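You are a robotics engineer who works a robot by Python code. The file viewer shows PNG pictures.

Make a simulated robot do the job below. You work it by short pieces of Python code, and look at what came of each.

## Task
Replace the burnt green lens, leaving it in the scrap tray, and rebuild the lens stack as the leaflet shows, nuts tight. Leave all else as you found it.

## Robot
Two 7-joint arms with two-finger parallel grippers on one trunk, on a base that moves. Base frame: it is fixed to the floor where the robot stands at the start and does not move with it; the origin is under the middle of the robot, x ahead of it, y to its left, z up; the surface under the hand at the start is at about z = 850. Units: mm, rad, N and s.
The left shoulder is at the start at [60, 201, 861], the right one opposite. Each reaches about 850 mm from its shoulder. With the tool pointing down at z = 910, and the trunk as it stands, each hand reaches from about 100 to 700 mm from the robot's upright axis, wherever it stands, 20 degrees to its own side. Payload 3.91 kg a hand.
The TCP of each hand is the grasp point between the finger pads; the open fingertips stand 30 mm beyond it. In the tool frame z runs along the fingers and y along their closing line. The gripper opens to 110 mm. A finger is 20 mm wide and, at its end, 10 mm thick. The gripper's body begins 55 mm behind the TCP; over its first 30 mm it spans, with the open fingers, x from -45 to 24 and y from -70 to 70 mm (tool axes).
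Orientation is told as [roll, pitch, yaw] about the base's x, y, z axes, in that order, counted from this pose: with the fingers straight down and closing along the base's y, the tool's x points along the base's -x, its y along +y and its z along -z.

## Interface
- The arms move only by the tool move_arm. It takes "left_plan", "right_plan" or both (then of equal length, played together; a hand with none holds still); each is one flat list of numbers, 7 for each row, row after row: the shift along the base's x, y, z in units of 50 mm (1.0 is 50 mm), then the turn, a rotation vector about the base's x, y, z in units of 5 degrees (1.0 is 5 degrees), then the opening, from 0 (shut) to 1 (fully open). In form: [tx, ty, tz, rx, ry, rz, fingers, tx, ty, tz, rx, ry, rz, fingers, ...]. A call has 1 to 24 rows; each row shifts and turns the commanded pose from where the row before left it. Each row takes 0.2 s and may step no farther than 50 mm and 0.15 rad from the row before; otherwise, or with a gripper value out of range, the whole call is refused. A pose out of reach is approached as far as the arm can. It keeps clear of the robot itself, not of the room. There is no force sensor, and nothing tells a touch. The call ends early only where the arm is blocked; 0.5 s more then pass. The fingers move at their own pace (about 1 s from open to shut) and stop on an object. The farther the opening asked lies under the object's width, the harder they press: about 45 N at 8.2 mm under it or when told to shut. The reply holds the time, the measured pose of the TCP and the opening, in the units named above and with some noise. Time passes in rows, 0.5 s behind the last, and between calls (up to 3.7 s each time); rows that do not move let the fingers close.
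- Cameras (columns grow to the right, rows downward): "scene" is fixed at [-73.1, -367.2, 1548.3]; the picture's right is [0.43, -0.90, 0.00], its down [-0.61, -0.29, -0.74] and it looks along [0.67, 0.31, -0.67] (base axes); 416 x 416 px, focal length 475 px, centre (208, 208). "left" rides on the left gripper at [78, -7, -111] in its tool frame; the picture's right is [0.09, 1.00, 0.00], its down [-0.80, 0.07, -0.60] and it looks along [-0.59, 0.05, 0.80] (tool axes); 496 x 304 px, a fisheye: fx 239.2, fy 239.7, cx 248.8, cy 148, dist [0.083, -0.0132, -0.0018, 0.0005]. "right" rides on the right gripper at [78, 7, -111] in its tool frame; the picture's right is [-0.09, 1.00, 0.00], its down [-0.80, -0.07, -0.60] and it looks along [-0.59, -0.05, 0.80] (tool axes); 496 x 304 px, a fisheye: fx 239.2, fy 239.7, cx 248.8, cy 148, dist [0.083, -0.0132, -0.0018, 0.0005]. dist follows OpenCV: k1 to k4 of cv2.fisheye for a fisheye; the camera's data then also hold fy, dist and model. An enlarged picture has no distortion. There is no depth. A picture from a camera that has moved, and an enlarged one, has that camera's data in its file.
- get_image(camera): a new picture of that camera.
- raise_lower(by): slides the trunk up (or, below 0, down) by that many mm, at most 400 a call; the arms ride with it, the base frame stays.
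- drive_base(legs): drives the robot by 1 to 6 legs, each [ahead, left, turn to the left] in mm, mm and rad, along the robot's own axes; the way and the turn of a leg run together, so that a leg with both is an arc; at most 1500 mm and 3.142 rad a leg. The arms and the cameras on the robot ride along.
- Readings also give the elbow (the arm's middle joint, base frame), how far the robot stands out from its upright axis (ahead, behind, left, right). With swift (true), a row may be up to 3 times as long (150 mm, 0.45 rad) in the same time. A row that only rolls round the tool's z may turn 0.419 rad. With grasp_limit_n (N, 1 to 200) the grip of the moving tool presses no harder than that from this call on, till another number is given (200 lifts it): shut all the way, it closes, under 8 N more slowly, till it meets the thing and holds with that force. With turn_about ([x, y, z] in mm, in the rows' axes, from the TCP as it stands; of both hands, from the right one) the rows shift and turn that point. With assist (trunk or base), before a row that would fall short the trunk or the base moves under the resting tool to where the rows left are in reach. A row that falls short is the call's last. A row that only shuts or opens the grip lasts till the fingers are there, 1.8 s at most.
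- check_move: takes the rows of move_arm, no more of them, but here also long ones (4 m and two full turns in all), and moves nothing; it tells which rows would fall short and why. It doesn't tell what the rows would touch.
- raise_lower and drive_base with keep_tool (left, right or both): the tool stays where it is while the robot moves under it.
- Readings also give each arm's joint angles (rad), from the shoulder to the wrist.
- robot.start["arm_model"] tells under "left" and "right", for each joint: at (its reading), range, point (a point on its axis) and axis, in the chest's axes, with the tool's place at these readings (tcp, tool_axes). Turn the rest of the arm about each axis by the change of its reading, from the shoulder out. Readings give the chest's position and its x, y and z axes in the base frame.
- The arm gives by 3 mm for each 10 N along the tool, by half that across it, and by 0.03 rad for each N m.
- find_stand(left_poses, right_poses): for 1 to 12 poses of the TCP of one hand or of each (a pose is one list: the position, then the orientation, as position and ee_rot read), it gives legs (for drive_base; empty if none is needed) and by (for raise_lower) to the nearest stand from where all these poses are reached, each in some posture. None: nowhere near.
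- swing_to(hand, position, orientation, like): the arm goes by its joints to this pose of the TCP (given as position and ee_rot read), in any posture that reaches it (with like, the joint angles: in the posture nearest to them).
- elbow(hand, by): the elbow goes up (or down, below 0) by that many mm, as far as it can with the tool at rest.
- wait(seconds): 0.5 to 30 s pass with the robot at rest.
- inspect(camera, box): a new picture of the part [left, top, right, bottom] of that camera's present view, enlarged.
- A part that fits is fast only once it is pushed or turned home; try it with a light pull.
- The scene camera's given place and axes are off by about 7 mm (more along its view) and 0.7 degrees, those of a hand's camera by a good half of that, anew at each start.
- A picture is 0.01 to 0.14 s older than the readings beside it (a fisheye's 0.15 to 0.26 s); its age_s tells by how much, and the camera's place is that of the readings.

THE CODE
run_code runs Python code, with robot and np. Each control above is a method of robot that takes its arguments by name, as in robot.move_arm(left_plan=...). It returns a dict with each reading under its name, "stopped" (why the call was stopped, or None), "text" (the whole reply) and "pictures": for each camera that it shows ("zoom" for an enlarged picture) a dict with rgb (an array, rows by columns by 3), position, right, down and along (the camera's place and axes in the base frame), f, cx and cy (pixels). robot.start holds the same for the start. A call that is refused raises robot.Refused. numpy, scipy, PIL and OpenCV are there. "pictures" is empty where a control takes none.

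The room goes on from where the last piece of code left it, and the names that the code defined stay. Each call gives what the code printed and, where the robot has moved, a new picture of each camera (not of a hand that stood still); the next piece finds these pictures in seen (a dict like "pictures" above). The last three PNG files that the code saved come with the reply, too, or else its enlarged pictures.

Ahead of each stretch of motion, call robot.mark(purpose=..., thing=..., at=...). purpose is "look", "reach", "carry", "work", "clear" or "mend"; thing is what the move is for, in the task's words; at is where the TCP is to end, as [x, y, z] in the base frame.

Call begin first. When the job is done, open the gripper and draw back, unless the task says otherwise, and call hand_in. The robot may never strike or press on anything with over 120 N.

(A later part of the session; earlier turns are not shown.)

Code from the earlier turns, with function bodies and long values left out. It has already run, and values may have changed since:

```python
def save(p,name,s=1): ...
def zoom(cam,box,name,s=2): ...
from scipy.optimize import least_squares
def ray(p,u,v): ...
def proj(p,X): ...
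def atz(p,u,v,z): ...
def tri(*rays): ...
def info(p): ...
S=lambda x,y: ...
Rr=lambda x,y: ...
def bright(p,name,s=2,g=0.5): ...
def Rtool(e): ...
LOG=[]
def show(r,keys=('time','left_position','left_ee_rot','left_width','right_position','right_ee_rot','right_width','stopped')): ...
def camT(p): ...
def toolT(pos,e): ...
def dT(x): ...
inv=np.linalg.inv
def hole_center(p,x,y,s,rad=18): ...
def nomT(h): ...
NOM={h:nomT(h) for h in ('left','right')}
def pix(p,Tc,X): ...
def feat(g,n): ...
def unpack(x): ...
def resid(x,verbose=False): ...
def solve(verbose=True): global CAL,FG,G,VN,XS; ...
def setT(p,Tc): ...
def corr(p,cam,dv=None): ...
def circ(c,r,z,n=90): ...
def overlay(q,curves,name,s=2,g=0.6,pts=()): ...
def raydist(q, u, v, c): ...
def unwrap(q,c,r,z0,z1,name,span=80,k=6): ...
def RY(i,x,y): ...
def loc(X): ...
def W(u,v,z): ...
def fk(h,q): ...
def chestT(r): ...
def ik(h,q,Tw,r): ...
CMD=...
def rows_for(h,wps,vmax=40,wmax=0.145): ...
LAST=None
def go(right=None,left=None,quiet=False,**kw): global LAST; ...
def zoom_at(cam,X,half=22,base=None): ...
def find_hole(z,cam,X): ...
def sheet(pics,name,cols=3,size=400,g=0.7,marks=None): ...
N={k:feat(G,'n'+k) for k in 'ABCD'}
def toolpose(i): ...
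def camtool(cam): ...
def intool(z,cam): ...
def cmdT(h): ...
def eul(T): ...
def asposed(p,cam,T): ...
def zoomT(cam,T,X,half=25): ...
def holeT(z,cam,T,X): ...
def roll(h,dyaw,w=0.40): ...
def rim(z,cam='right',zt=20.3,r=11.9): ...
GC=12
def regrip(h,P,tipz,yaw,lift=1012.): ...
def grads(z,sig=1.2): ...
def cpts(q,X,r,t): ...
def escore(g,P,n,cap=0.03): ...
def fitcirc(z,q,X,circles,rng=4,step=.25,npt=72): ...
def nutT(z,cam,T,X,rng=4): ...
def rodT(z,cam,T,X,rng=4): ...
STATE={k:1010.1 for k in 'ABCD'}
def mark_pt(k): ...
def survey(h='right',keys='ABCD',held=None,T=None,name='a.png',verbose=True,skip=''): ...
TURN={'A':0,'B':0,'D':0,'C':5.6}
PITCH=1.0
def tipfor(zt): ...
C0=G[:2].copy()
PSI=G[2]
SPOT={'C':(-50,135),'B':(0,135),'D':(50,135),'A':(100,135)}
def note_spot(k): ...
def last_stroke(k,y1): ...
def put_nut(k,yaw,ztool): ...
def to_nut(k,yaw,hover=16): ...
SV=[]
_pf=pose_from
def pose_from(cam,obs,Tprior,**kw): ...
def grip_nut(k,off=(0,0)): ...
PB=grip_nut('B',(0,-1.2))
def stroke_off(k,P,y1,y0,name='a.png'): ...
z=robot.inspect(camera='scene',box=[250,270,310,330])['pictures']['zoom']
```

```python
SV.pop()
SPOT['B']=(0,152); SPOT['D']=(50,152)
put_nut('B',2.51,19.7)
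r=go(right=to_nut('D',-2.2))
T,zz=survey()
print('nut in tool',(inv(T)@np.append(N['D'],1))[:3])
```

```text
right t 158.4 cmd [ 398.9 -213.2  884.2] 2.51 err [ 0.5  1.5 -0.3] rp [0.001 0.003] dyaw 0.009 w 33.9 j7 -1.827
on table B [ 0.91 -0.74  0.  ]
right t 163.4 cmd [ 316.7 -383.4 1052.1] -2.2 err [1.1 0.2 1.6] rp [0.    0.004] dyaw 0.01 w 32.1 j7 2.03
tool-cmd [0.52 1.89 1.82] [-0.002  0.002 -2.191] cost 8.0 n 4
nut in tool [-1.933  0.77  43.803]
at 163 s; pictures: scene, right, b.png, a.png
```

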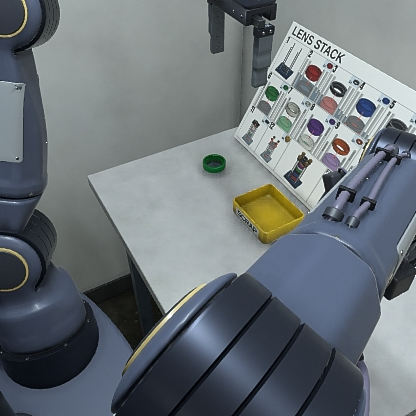

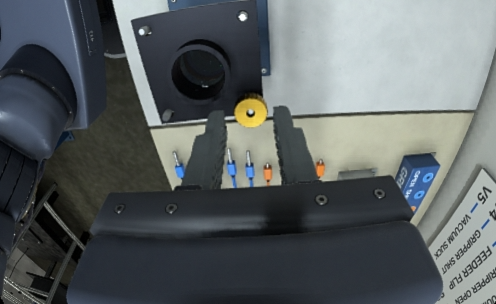

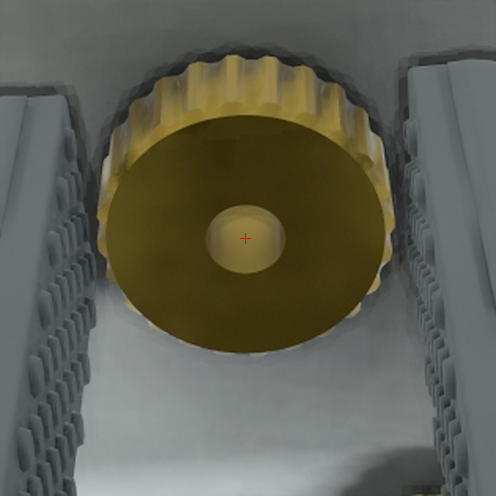

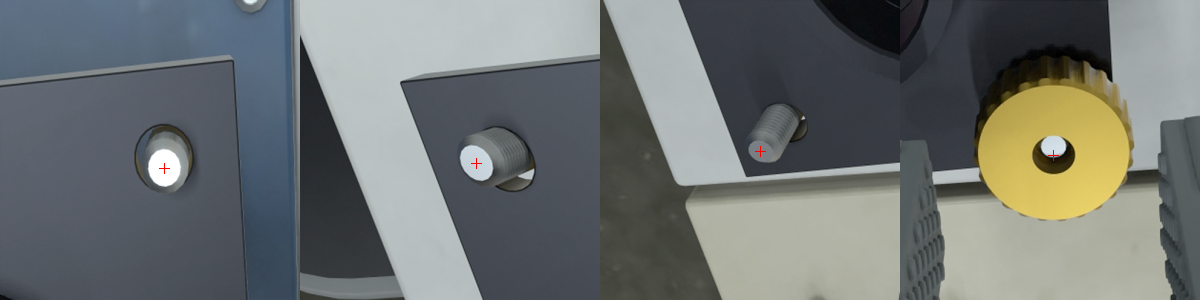

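```python
PD=grip_nut('D',(-0.6,-1.3))
robot.mark(purpose='work',thing='far right nut (unscrew)',at=[float(x) for x in PD+[0,0,4]])
PD[:2]+=[0.2,0.6]
for i in range(5): stroke_off('D',PD,2.4,-2.2)
T,zz=last_stroke('D',2.8)
```

```text
w 22.7 tool-cmd [-0.28  1.39  0.36] [-0.001  0.002 -2.188] cost 9.8 n 3 | nut top 1010.14 miss 0.08 in tool [ 0.4   0.79 19.92]
D t 172.3 turns 0.73 w 23.3 expect 1010.8 tool-cmd [0.44 0.26 0.35] [-0.001  0.001 -2.19 ] cost 6.6 n 3 | nut top 1010.93 miss 0.16 in tool [ 0.33 -0.27 20.06]
D t 179.5 turns 1.46 w 23.5 expect 1011.6 tool-cmd [0.99 1.21 0.77] [-0.     0.001 -2.199] cost 0.7 n 3 | nut top 1011.49 miss 0.07 in tool [-0.77 -0.17 20.64]
D t 187.3 turns 2.2 w 23.5 expect 1012.3 tool-cmd [-0.18 -0.59  0.1 ] [-0.001  0.    -2.195] cost 2.2 n 3 | nut top 1012.28 miss 0.16 in tool [ 1.37 -0.27 19.92]
D t 194.8 turns 2.93 w 23.1 expect 1013.0 tool-cmd [0.81 0.76 0.44] [-0.    -0.001 -2.2  ] cost 0.6 n 3 | nut top 1012.69 miss 0.20 in tool [-0.26 -0.29 20.58]
D t 202.5 turns 3.66 w 23.7 expect 1013.8 tool-cmd [0.28 1.51 1.33] [-0.001  0.001 -2.202] cost 1.6 n 3 | nut top 1013.83 miss 0.04 in tool [-0.61  0.59 21.06]
right t 205.8 cmd [ 316.3 -384.1 1038.6] 2.8 err [ 1.  -1.2  0.3] rp [ 0.    -0.001] dyaw 0.0 w 23.7 j7 -2.686
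turns 4.45633840657307
tool-cmd [0.14 0.25 0.14] [-0.     0.     2.801] cost 0.2 n 2 | nut top 1018.74 miss 0.48 in tool [ 0.09 -0.51 19.96]
at 206 s; pictures: scene, right, a.png
```

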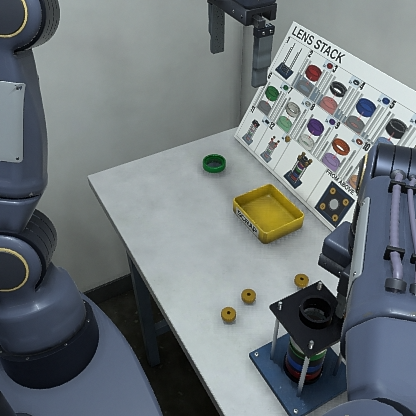

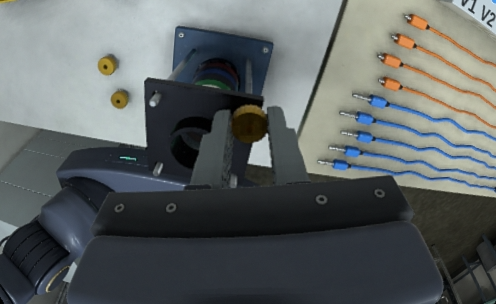

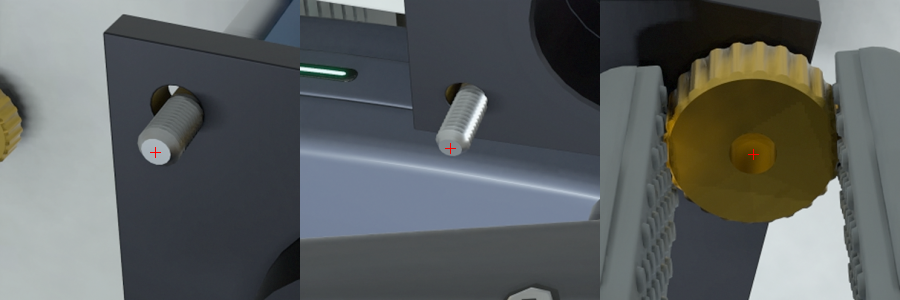

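```python
put_nut('D',2.51,20.0)
YB=PSI+np.pi
robot.mark(purpose='reach',thing='top plate',at=[float(x) for x in W(0,0,1026.5)])
r=go(right=[dict(dz=22,v=22),dict(p=W(50,152,1020),g=62,yaw=YB),dict(p=W(42,128,1058)),dict(p=W(8,22,1066)),dict(p=W(0,0,1054)),dict(p=W(0,0,1048),n=3)])
T,zz=survey()
print('axis in tool',(inv(T)@np.append(W(0,0,1009),1))[:3])
```

```text
right t 210.1 cmd [ 439.3 -242.7  884.5] 2.51 err [-0.2  1.1 -0.1] rp [-0.002  0.001] dyaw 0.003 w 33.7 j7 -1.953
on table D [ 0.88 -0.57  0.  ]
right t 213.1 cmd [ 309.3 -335.9 1048. ] 2.511 err [ 1.6 -2.   0.2] rp [ 0.    -0.001] dyaw 0.002 w 61.6 j7 -2.32
tool-cmd [-0.78 -0.21  1.1 ] [-0.001 -0.     2.514] cost 1.8 n 3
axis in tool [ 0.517 -0.585 40.102]
at 213 s; pictures: scene, right, b.png, a.png
```

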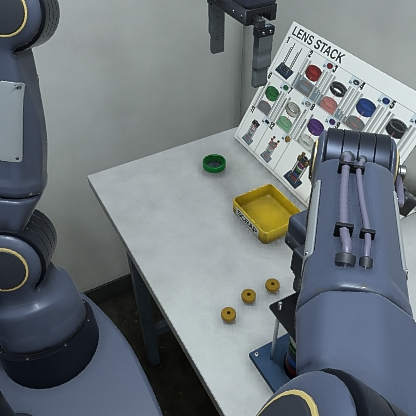

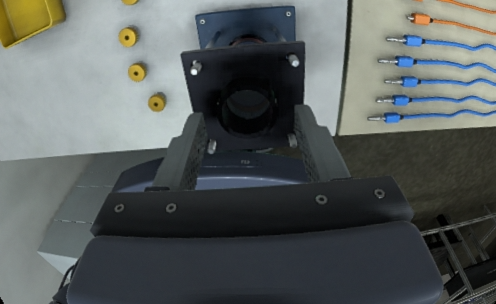

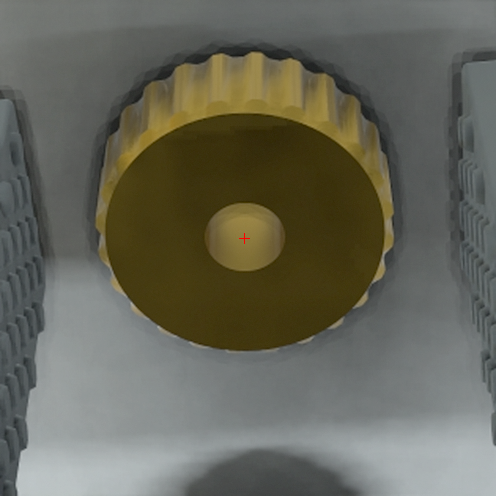

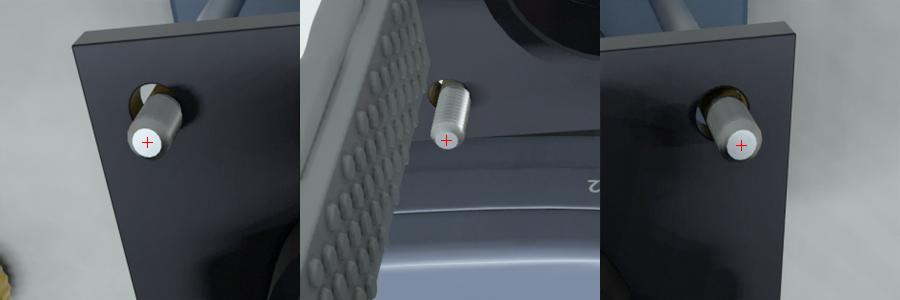

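```python
PP=W(0,0,1026.0)+[0.4,0.1,0]
r=go(right=[dict(p=PP+[0,0,3],v=12),dict(p=PP),dict(g=30),dict(n=1)])
Tpl,zz=survey()
print('axis in tool',(inv(Tpl)@np.append(W(0,0,1009),1))[:3])
zp0=robot.inspect(camera='right',box=[165,10,335,180])['pictures']['zoom']; bright(zp0,'b.png',2,.5)
```

```text
right t 215.2 cmd [ 309.7 -335.8 1026. ] 2.511 err [0.7 0.3 1.5] rp [0.    0.001] dyaw 0.002 w 43.4 j7 -2.302
tool-cmd [-0.38 -0.27  1.2 ] [-0.001  0.     2.514] cost 1.6 n 2
axis in tool [-0.123 -0.104 18.199]
at 215 s; pictures: scene, right, a.png, b.png
```

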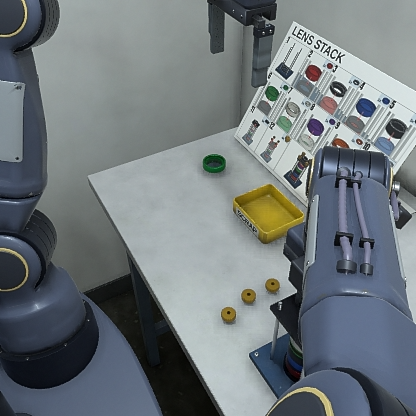

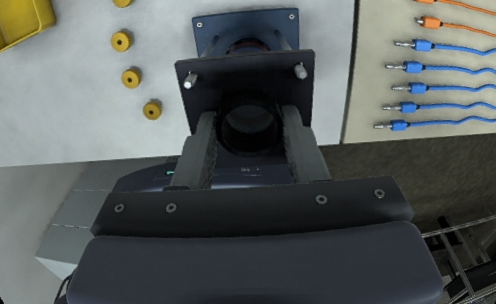

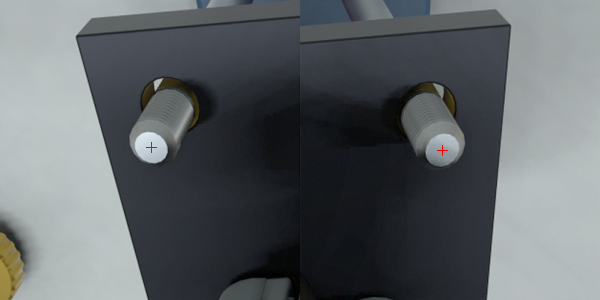

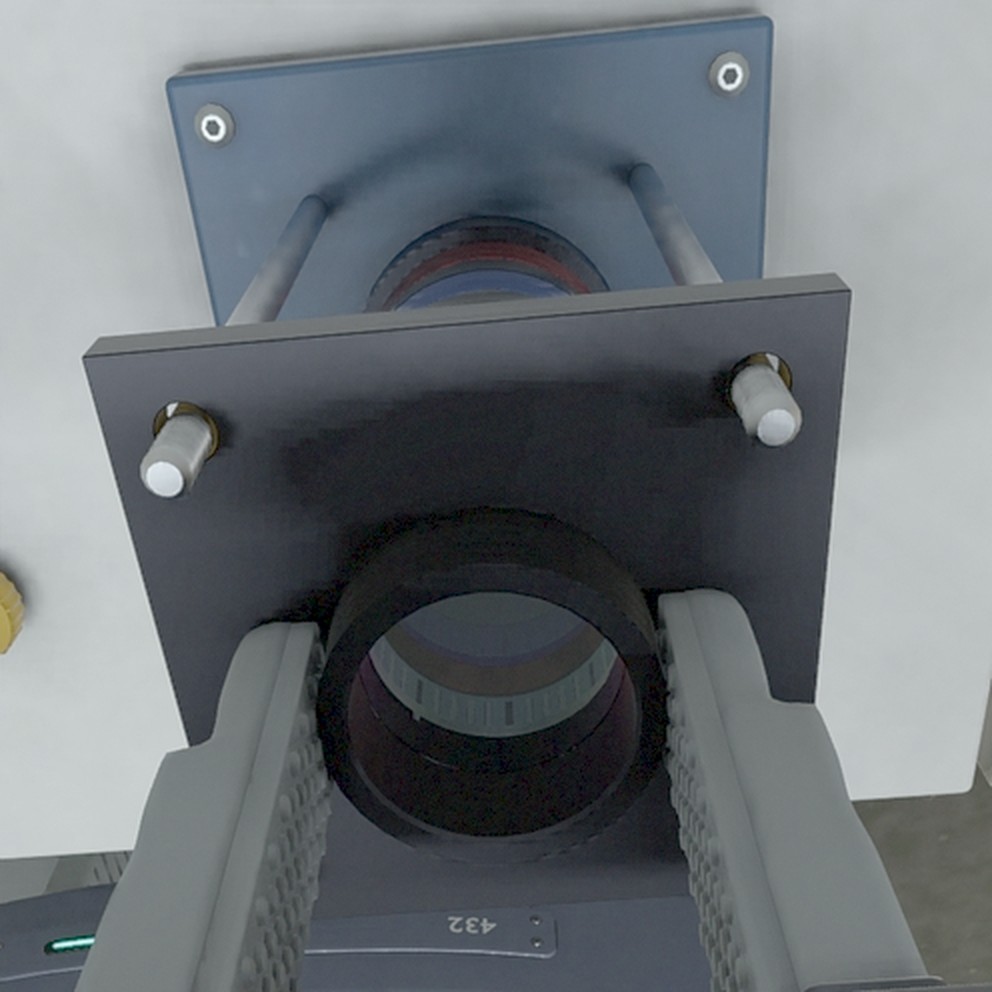

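```python
PLS=(150,-20)
robot.mark(purpose='carry',thing='top plate',at=[float(x) for x in W(*PLS,894)])
r=go(right=[dict(dz=8,v=4),dict(dz=20,v=7),dict(dz=22,v=11),dict(n=1)])
zp1=robot.inspect(camera='right',box=[165,10,335,180])['pictures']['zoom']; bright(zp1,'b.png',2,.5)
zl=robot.inspect(camera='left',box=[35,0,145,70])['pictures']['zoom']; bright(zl,'a.png',2,.6)
```

```text
right t 217.2 cmd [ 309.7 -335.8 1076. ] 2.511 err [ 1.4 -0.6  1.5] rp [-0.001 -0.002] dyaw 0.003 w 43.4 j7 -2.339
at 217 s; pictures: scene, right, b.png, a.png
```

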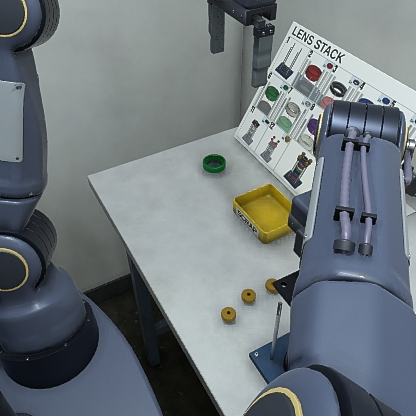

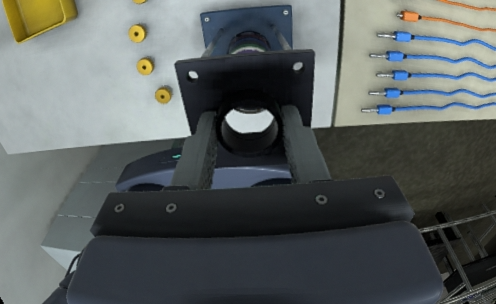

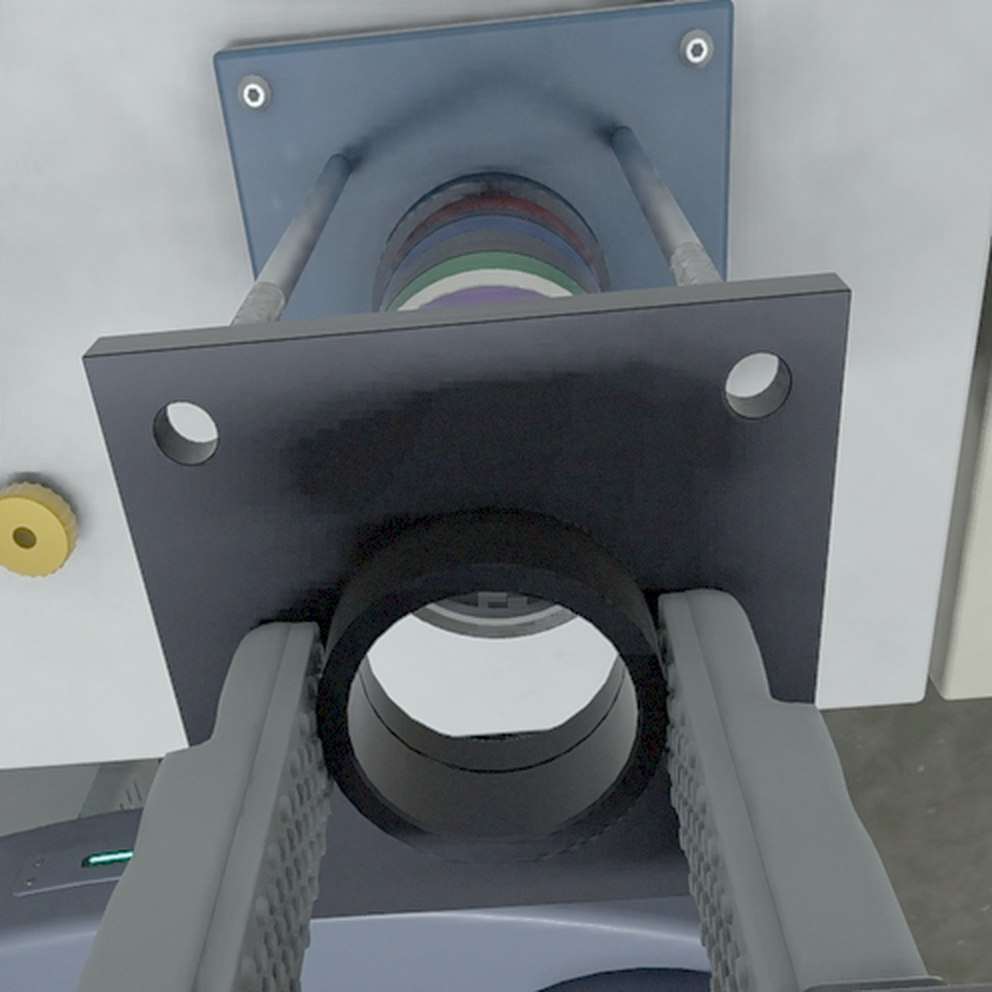

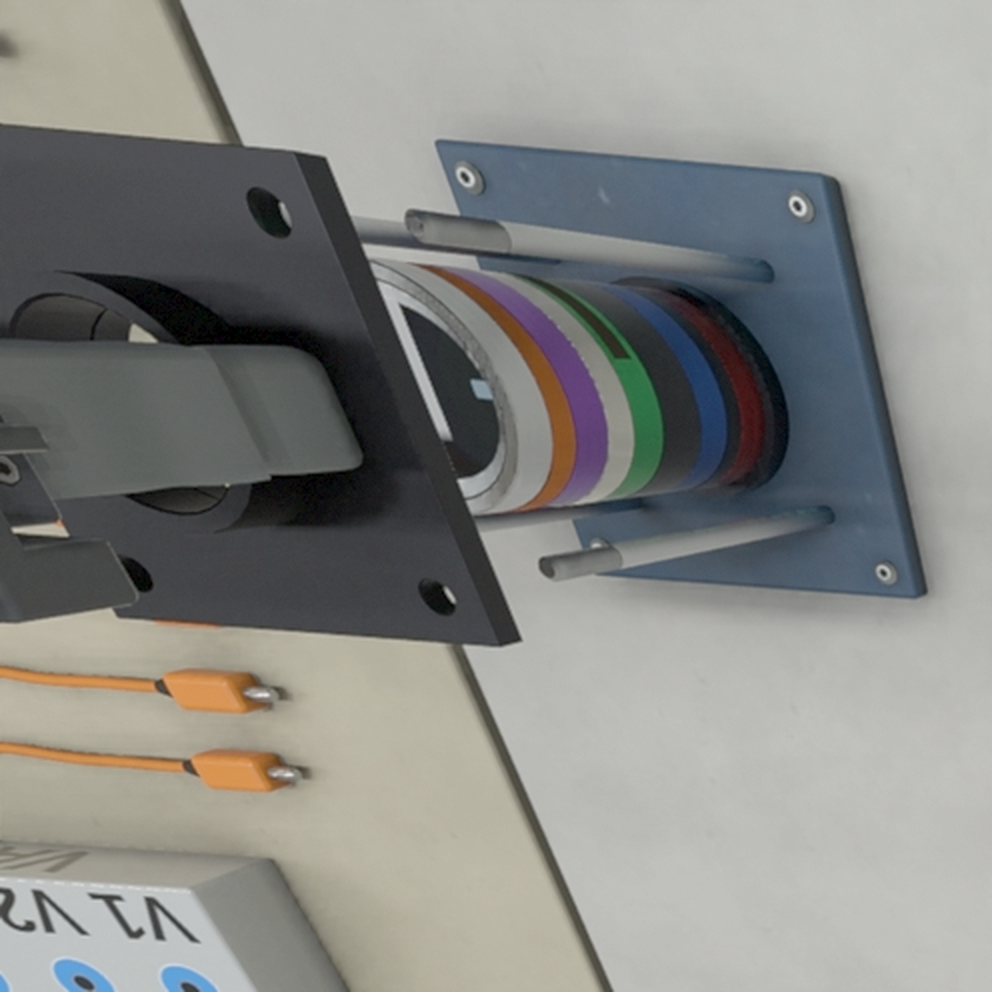

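```python
q=intool(zp1,'right'); c0=np.array([-0.12,-0.1])
overlay(q,[circ(c0,18,18.2),circ(c0,18,33.2),circ(c0,18,41.2),circ(c0,18,45.2)],'a.png',g=.5)
HOLE0=[]
for sy in (-1,1):
    X=np.array([34,34*sy,33.2]); best=max(((fitcirc(zp1,q,X,[(r_,0)],rng=2,step=.2),r_) for r_ in (3.6,3.8,4,4.2)),key=lambda t:t[0][1])
    HOLE0.append(atz(q,*best[0][0],33.2)); print(best,HOLE0[-1])
ql=corr(zl,'left',VN[4]); unwrap(ql,C0,26.8,900,1000,'b.png')
```

```text
((array([ 92.505, 216.662]), np.float64(2.6183947984610922)), 3.8) [ 34.601 -34.079  33.2  ]
((array([378.203, 192.927]), np.float64(2.5801184654819287)), 3.6) [34.02  34.149 33.2  ]
at 217 s; pictures: a.png, b.png
```

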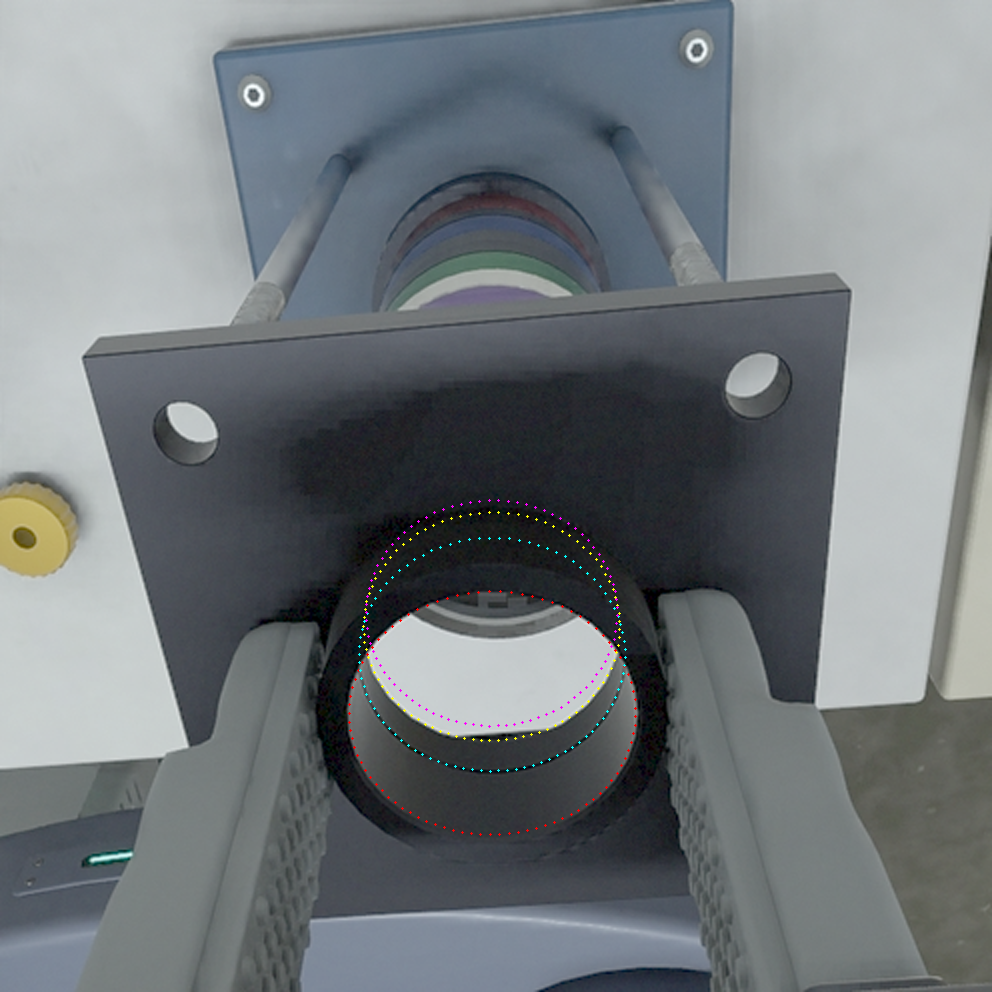

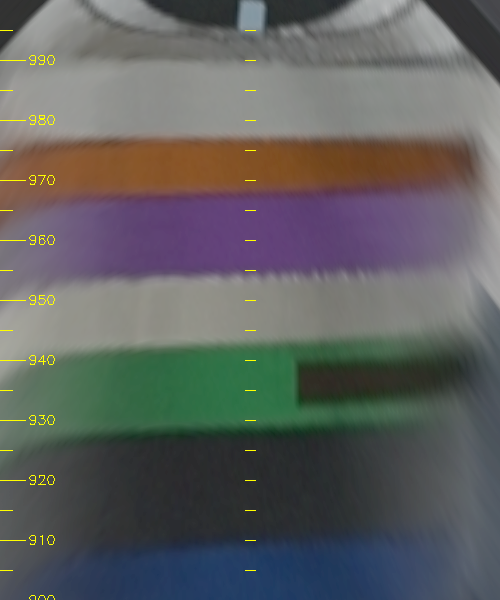

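```python
r=go(right=[dict(p=W(100,-13,1076)),dict(p=W(138,-18,1052)),dict(p=W(*PLS,1015)),dict(p=W(*PLS,925)),dict(p=W(*PLS,901),v=12),dict(p=W(*PLS,891),v=4),dict(n=1)])
zp2=robot.inspect(camera='right',box=[165,10,335,180])['pictures']['zoom']
r=go(right=[dict(g=68)])
zp3=robot.inspect(camera='right',box=[165,10,335,180])['pictures']['zoom']
PLCMD=dict(CMD['right'])
sheet([zp2,zp3],'b.png',2,600,g=.55)
robot.mark(purpose='reach',thing='rings above the green lens',at=[float(x) for x in W(0,0,972)])
r=go(right=[dict(dz=24,v=24),dict(p=W(*PLS,1020)),dict(p=W(130,-17,1052)),dict(p=W(20,-3,1060)),dict(p=W(0,0,1046)),dict(p=W(0,0,1030),v=16),dict(p=W(0,0,1026),n=2)])
T,zz=survey()
print('axis in tool',(inv(T)@np.append(W(0,0,986),1))[:3])
zq0=robot.inspect(camera='right',box=[165,10,335,180])['pictures']['zoom']; bright(zq0,'c.png',2,.7)
```

```text
right t 220.3 cmd [ 418.6 -440.6  891. ] 2.511 err [ 0.7  0.1 -0.4] rp [-0.001 -0.002] dyaw 0.003 w 43.4 j7 -2.421
right t 221.0 cmd [ 418.6 -440.6  891. ] 2.511 err [ 1.1  0.5 -0.1] rp [-0.001 -0.002] dyaw 0.003 w 68.0 j7 -2.421
right t 223.7 cmd [ 309.3 -335.9 1026. ] 2.511 err [0.6 1.2 1.4] rp [ 0.003 -0.002] dyaw 0.001 w 68.0 j7 -2.286
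tool-cmd [-0.13  0.47  4.6 ] [ 0.    -0.     2.513] cost 11.4 n 4
axis in tool [ 0.381  0.295 44.601]
at 224 s; pictures: scene, right, b.png, a.png, c.png
```

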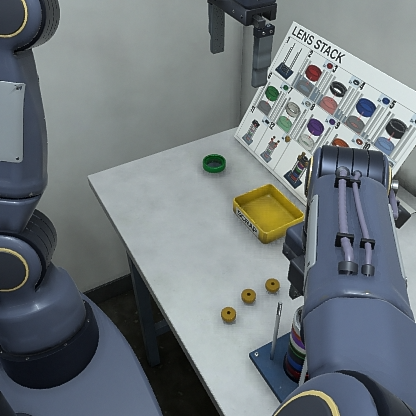

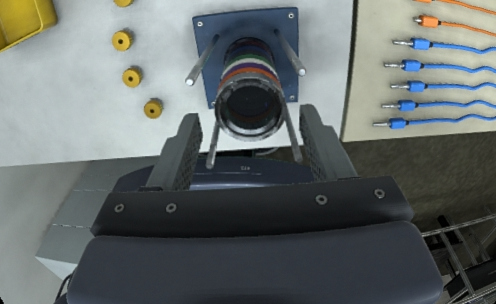

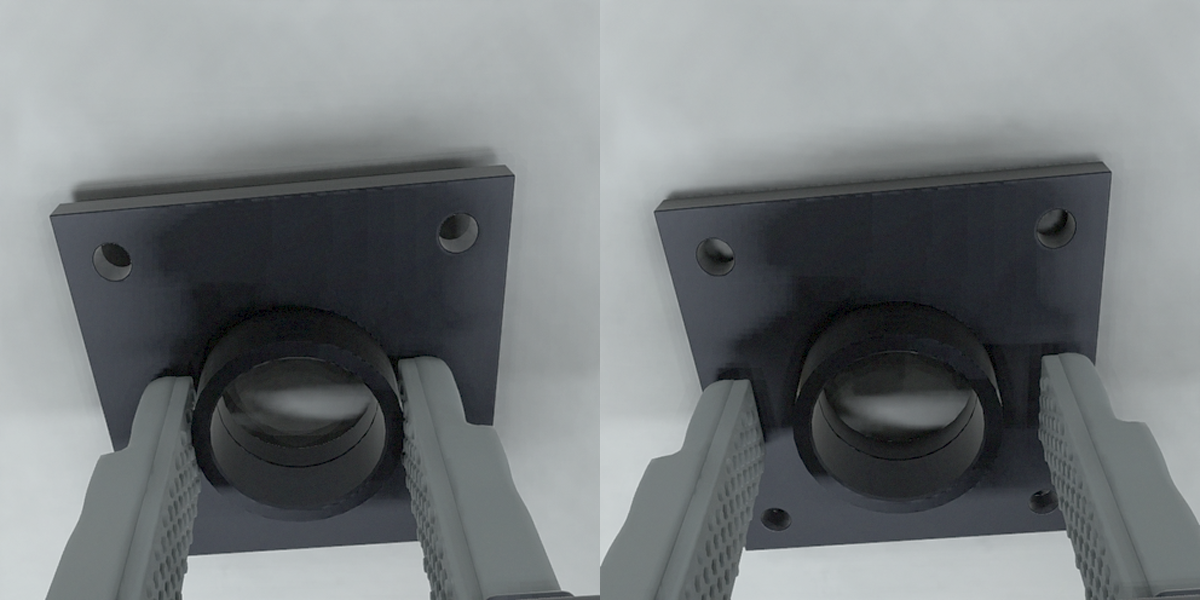

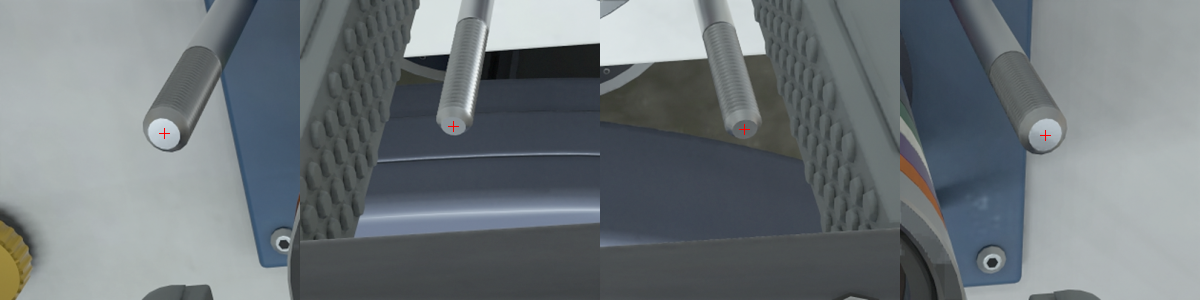

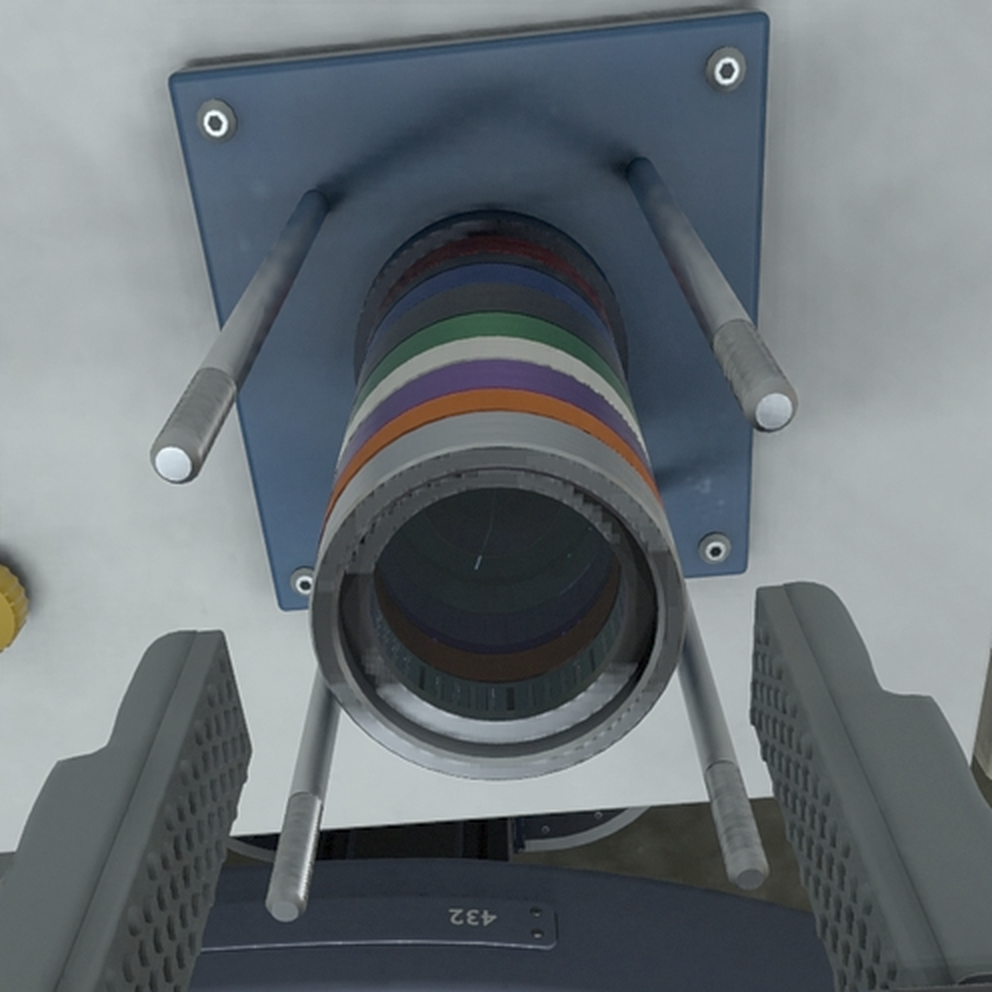

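```python
def plate_in_tool(z,z0=33.2,keys=((1,-1),(1,1),(-1,-1),(-1,1)),cam='right',c=(0,0)):
    q=intool(z,cam); obs=[]
    for sx,sy in keys:
        uv,s=fitcirc(z,q,np.array([34*sx+c[0],34*sy+c[1],z0]),[(3.7,0)],rng=3,step=.2); obs.append(((sx,sy),uv))
    def f(x):
        cs,sn=np.cos(x[3]),np.sin(x[3])
        return np.concatenate([proj(q,[x[0]+34*(sx*cs-sy*sn),x[1]+34*(sx*sn+sy*cs),x[2]])[0]-uv for (sx,sy),uv in obs])
    s=least_squares(f,[0,0,z0,0]); return s.x,s.fun,[o[1] for o in obs]
K2=((1,-1),(1,1))
print(plate_in_tool(zp1,keys=K2)[:2]); print(plate_in_tool(zp2,keys=K2)[:2]); print(plate_in_tool(zp3,35.5,keys=K2)[:2]); print(plate_in_tool(zp3,35.5,keys=K2+((-1,-1),))[:2])
for h,c,r_ in LOG[-6:]: print(c['p'],(chestT(r_)@fk(h,r_[h+'_joint angles']))[:3,3],r_[h+'_position'],r_[h+'_joint angles'])
print((camT(zp2)@inv(NOM['right']))[:3,3],(camT(zp3)@inv(NOM['right']))[:3,3])
unwrap(asposed(zq0,'right',T),C0,26.8,900,1000,'a.png')
```

```text
(array([ 0.499, -0.235, 32.617,  0.008]), array([0., 0., 0., 0.]))
(array([ 0.473, -0.092, 32.811,  0.01 ]), array([-0., -0., -0.,  0.]))
(array([ 0.702, -0.172, 34.876,  0.008]), array([-0., -0., -0.,  0.]))
(array([ 0.613, -0.074, 35.211,  0.006]), array([ 0.525,  0.168, -0.139, -0.388, -0.488,  0.291]))
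[ 309.261 -335.944 1048.   ] [ 308.312 -335.275 1048.88 ] [310.9, -337.9, 1048.2] [0.187, 0.391, 0.874, 1.723, -0.571, 1.431, -2.32]
[ 309.661 -335.844 1026.   ] [ 307.972 -334.563 1027.545] [310.4, -335.5, 1027.5] [0.194, 0.41, 0.859, 1.772, -0.593, 1.372, -2.302]
[ 309.661 -335.844 1076.   ] [ 309.424 -335.164 1078.055] [311.1, -336.4, 1077.5] [0.162, 0.374, 0.881, 1.646, -0.545, 1.517, -2.339]
[ 418.577 -440.587  891.   ] [ 417.407 -438.885  891.881] [419.3, -440.5, 890.6] [0.185, 0.906, 0.684, 1.405, -0.908, 1.269, -2.421]
[ 418.577 -440.587  891.   ] [ 418.223 -438.71   892.138] [419.7, -440.1, 890.9] [0.183, 0.908, 0.684, 1.401, -0.908, 1.271, -2.421]
[ 309.261 -335.944 1026.   ] [ 309.45  -333.496 1028.801] [309.9, -334.7, 1027.4] [0.204, 0.419, 0.883, 1.768, -0.606, 1.384, -2.286]
[ 419.734 -440.421  890.444] [ 420.154 -439.971  890.81 ]
at 224 s; pictures: a.png
```

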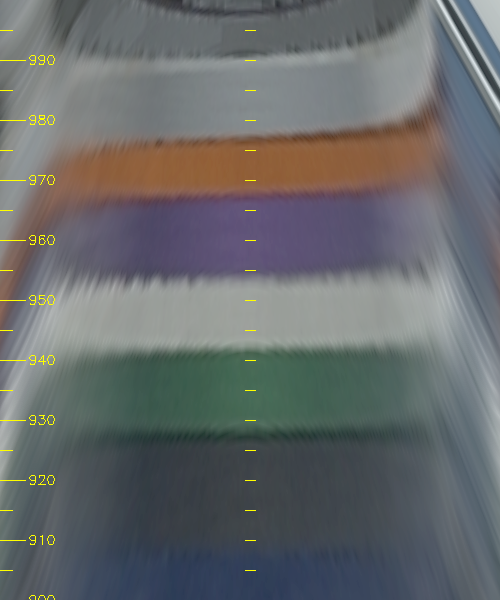

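```python
PS=W(0,0,972.0)+[0.2,-0.2,0]
r=go(right=[dict(p=PS+[0,0,14],v=20),dict(p=PS+[0,0,2],v=8),dict(p=PS),dict(n=1)])
def screw_obs(h,T,keys='ABCD'):
    obs=[]
    for k in keys:
        X=feat(G,'s'+k); z=zoomT(h,T,X,half=12)
        if z is None: continue
        uv,s=fitcirc(z,asposed(z,h,T),X,[(1.65,0)],rng=4,step=.15); obs.append((z,X,uv))
    return obs
T,zz=survey(keys='AD')
print('axis in tool',(inv(T)@np.append(W(0,0,986),1))[:3])
zq1=robot.inspect(camera='right',box=[155,10,345,200])['pictures']['zoom']; bright(zq1,'c.png',2,.7)
zl=robot.inspect(camera='left',box=[45,0,135,60])['pictures']['zoom']; bright(zl,'b.png',2,.6)
```

```text
right t 225.2 cmd [ 309.5 -336.1  972. ] 2.511 err [ 1.4 -0.3  0.4] rp [ 0.003 -0.002] dyaw 0.003 w 68.0 j7 -2.234
tool-cmd [0. 0. 0.] [0.    0.    2.511] cost 0.0 n 0
axis in tool [ -0.279  -0.043 -14.   ]
at 225 s; pictures: scene, right, c.png, b.png
```

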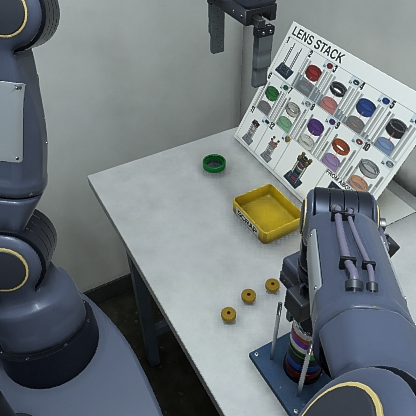

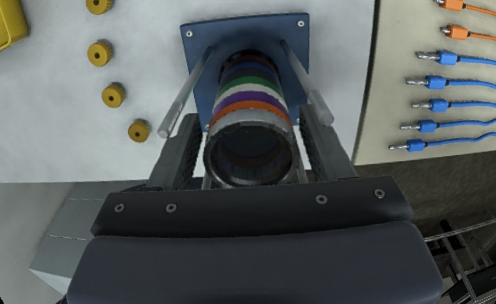

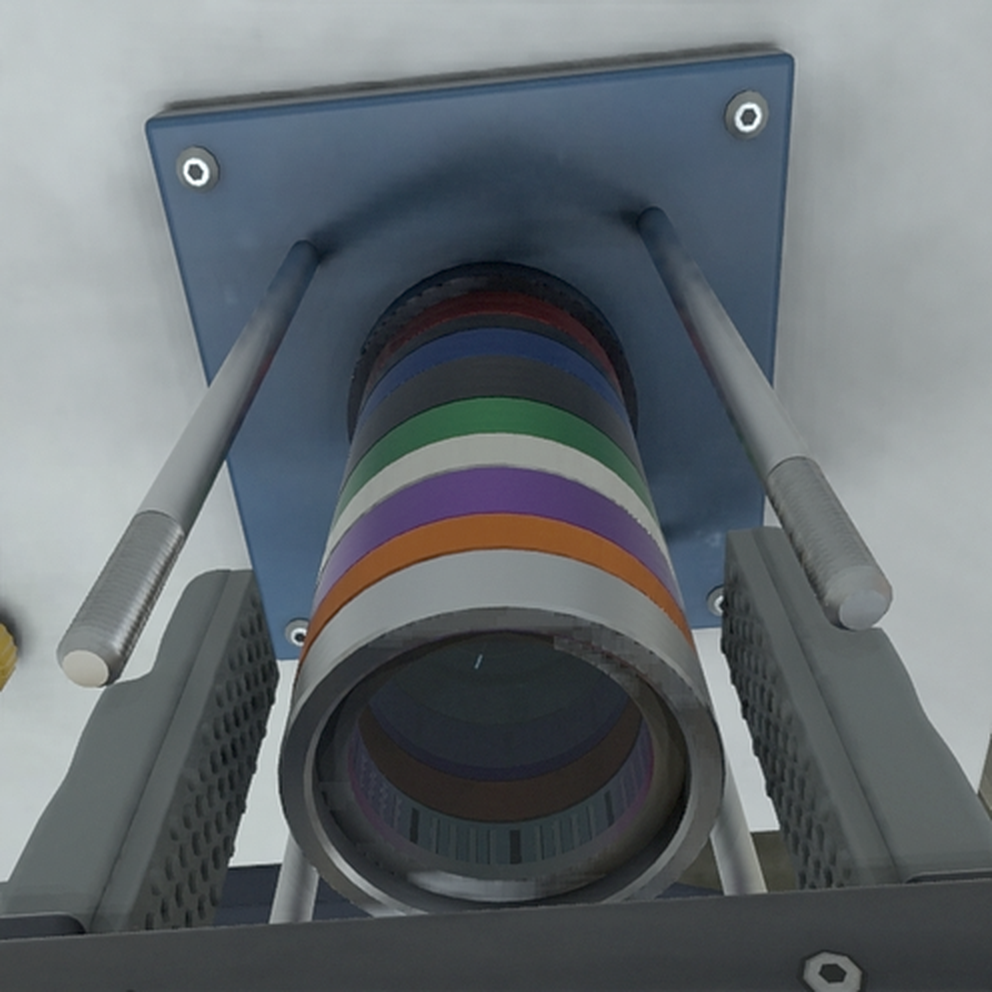

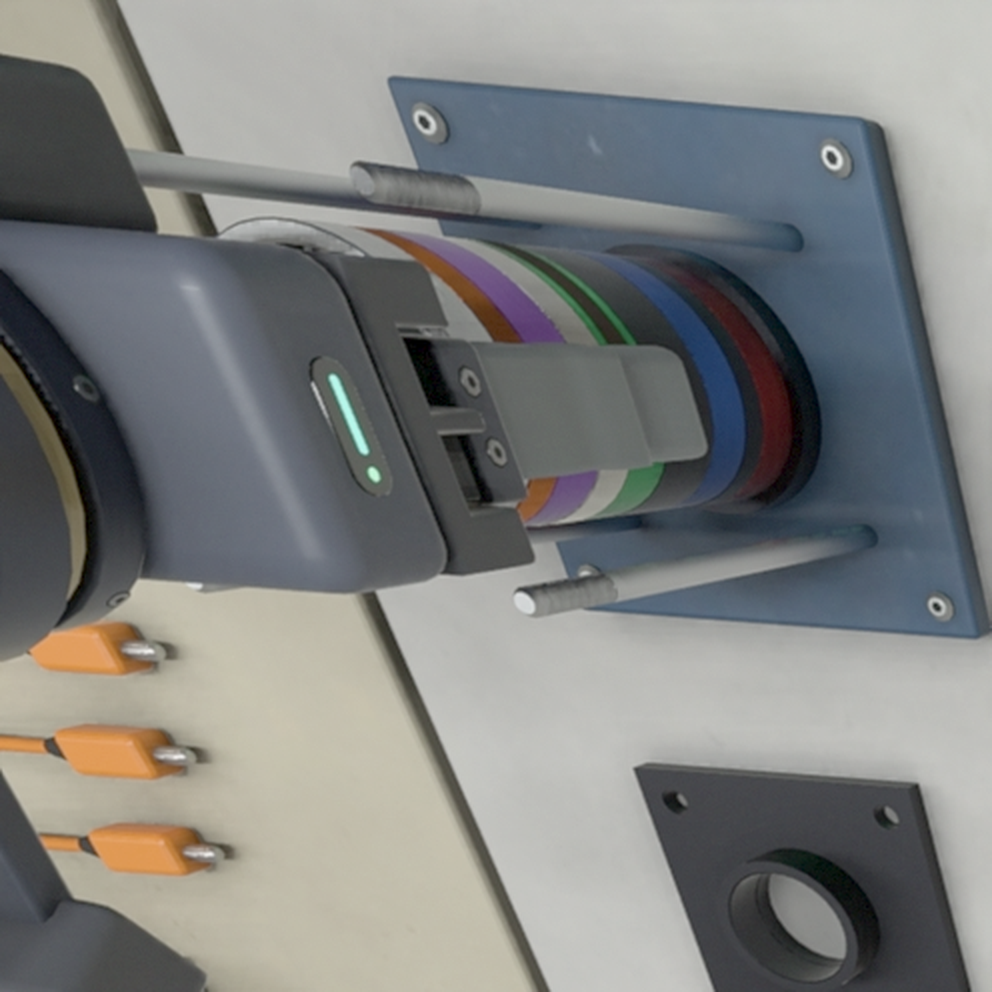

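```python
def pose_rs(h,rods,screws,T=None,name='a.png'):
    T=cmdT(h) if T is None else T; obs=[]
    for k in rods:
        X=mark_pt(k); z=zoomT(h,T,X,half=18); obs.append((z,X,rodT(z,h,T,X)))
    for k in screws:
        X=feat(G,'s'+k); z=zoomT(h,T,X,half=12)
        uv,s=fitcirc(z,asposed(z,h,T),X,[(1.5,0),(2.6,0)],rng=5,step=.15); obs.append((z,X,uv))
    if name: sheet([o[0] for o in obs],name,cols=len(obs),marks=[[o[2]] for o in obs],size=280)
    T,c=pose_from(h,obs,T,sig=(2,2,2,.005,.005,.006)); print(f"tool-cmd {(T[:3,3]-CMD[h]['p']).round(2)} z {T[2,3]:.2f} {eul(T)} cost {c:.1f} axis in tool {(inv(T)@np.append(W(0,0,T[2,3]-25),1))[:2].round(2)}")
    return T
Tq=pose_rs('right','AD','AD')
q=asposed(zq1,'right',Tq)
for x,y in [(281,790),(725,745),(322,570),(672,575),(352,470),(640,465)]: print('silh',raydist(q,x/2,y/2,C0))
unwrap(q,C0,27,880,1000,'b.png')
```

```text
tool-cmd [ 0.77 -0.24  3.25] z 975.25 [ 0.001 -0.     2.514] cost 1.9 axis in tool [-1.04  0.18]
silh (np.float64(24.984737969230782), np.float64(995.2838475734482))
silh (np.float64(27.33247568700867), np.float64(990.1028014419968))
silh (np.float64(26.460965350488152), np.float64(946.3048101299627))
silh (np.float64(26.821832047812887), np.float64(949.7340699442766))
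silh (np.float64(25.638198934473248), np.float64(909.2471614215017))
silh (np.float64(26.692378140431487), np.float64(910.4948311497827))
at 225 s; pictures: a.png, b.png
```

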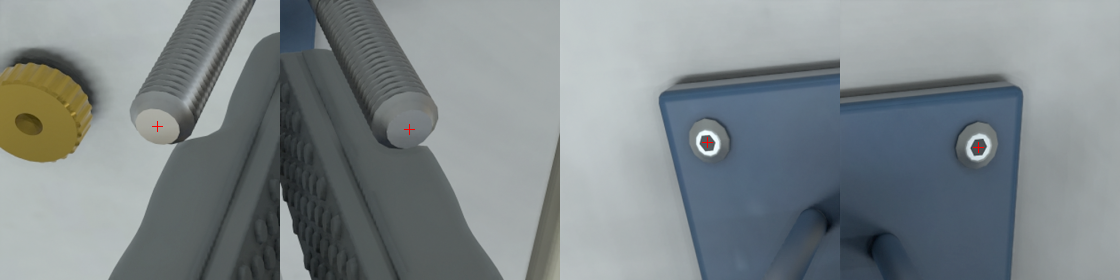

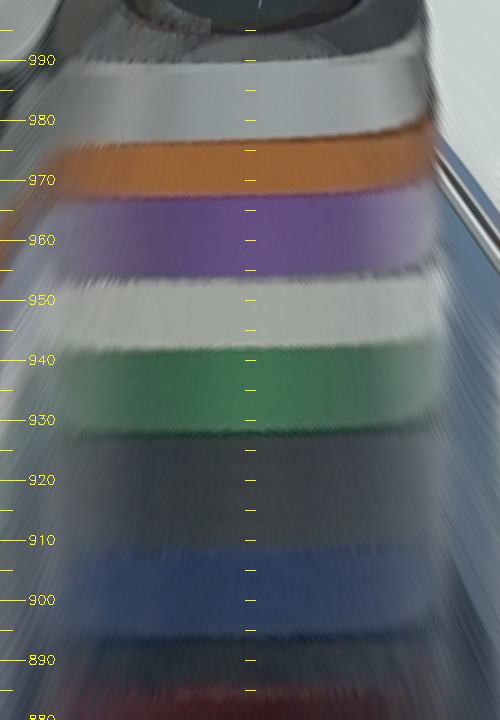

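```python
r=go(right=[dict(g=40),dict(n=1)])
Tq=pose_rs('right','AD','AD')
zq2=robot.inspect(camera='right',box=[155,10,345,200])['pictures']['zoom']
SUB=dict(T=Tq.copy(),cmd=dict(CMD['right']))
robot.mark(purpose='carry',thing='rings above the green lens',at=[float(x) for x in W(60,-230,1110)])
r=go(right=[dict(dz=6,v=3),dict(dz=12,v=6),dict(n=1)])
zq3=robot.inspect(camera='right',box=[155,10,345,200])['pictures']['zoom']
sheet([zq2,zq3],'c.png',2,700)
zl=robot.inspect(camera='left',box=[45,0,135,60])['pictures']['zoom']; bright(zl,'b.png',2,.6)
```

```text
right t 226.2 cmd [ 309.5 -336.1  972. ] 2.511 err [ 1.7 -0.1  0.8] rp [ 0.001 -0.002] dyaw 0.001 w 53.4 j7 -2.236
tool-cmd [ 0.79 -0.19  1.37] z 973.37 [ 0.001 -0.003  2.515] cost 1.4 axis in tool [-0.96  0.23]
right t 227.4 cmd [ 309.5 -336.1  990. ] 2.511 err [2.3 0.5 0.9] rp [ 0.003 -0.002] dyaw 0.001 w 53.4 j7 -2.255
at 227 s; pictures: scene, right, a.png, c.png, b.png
```

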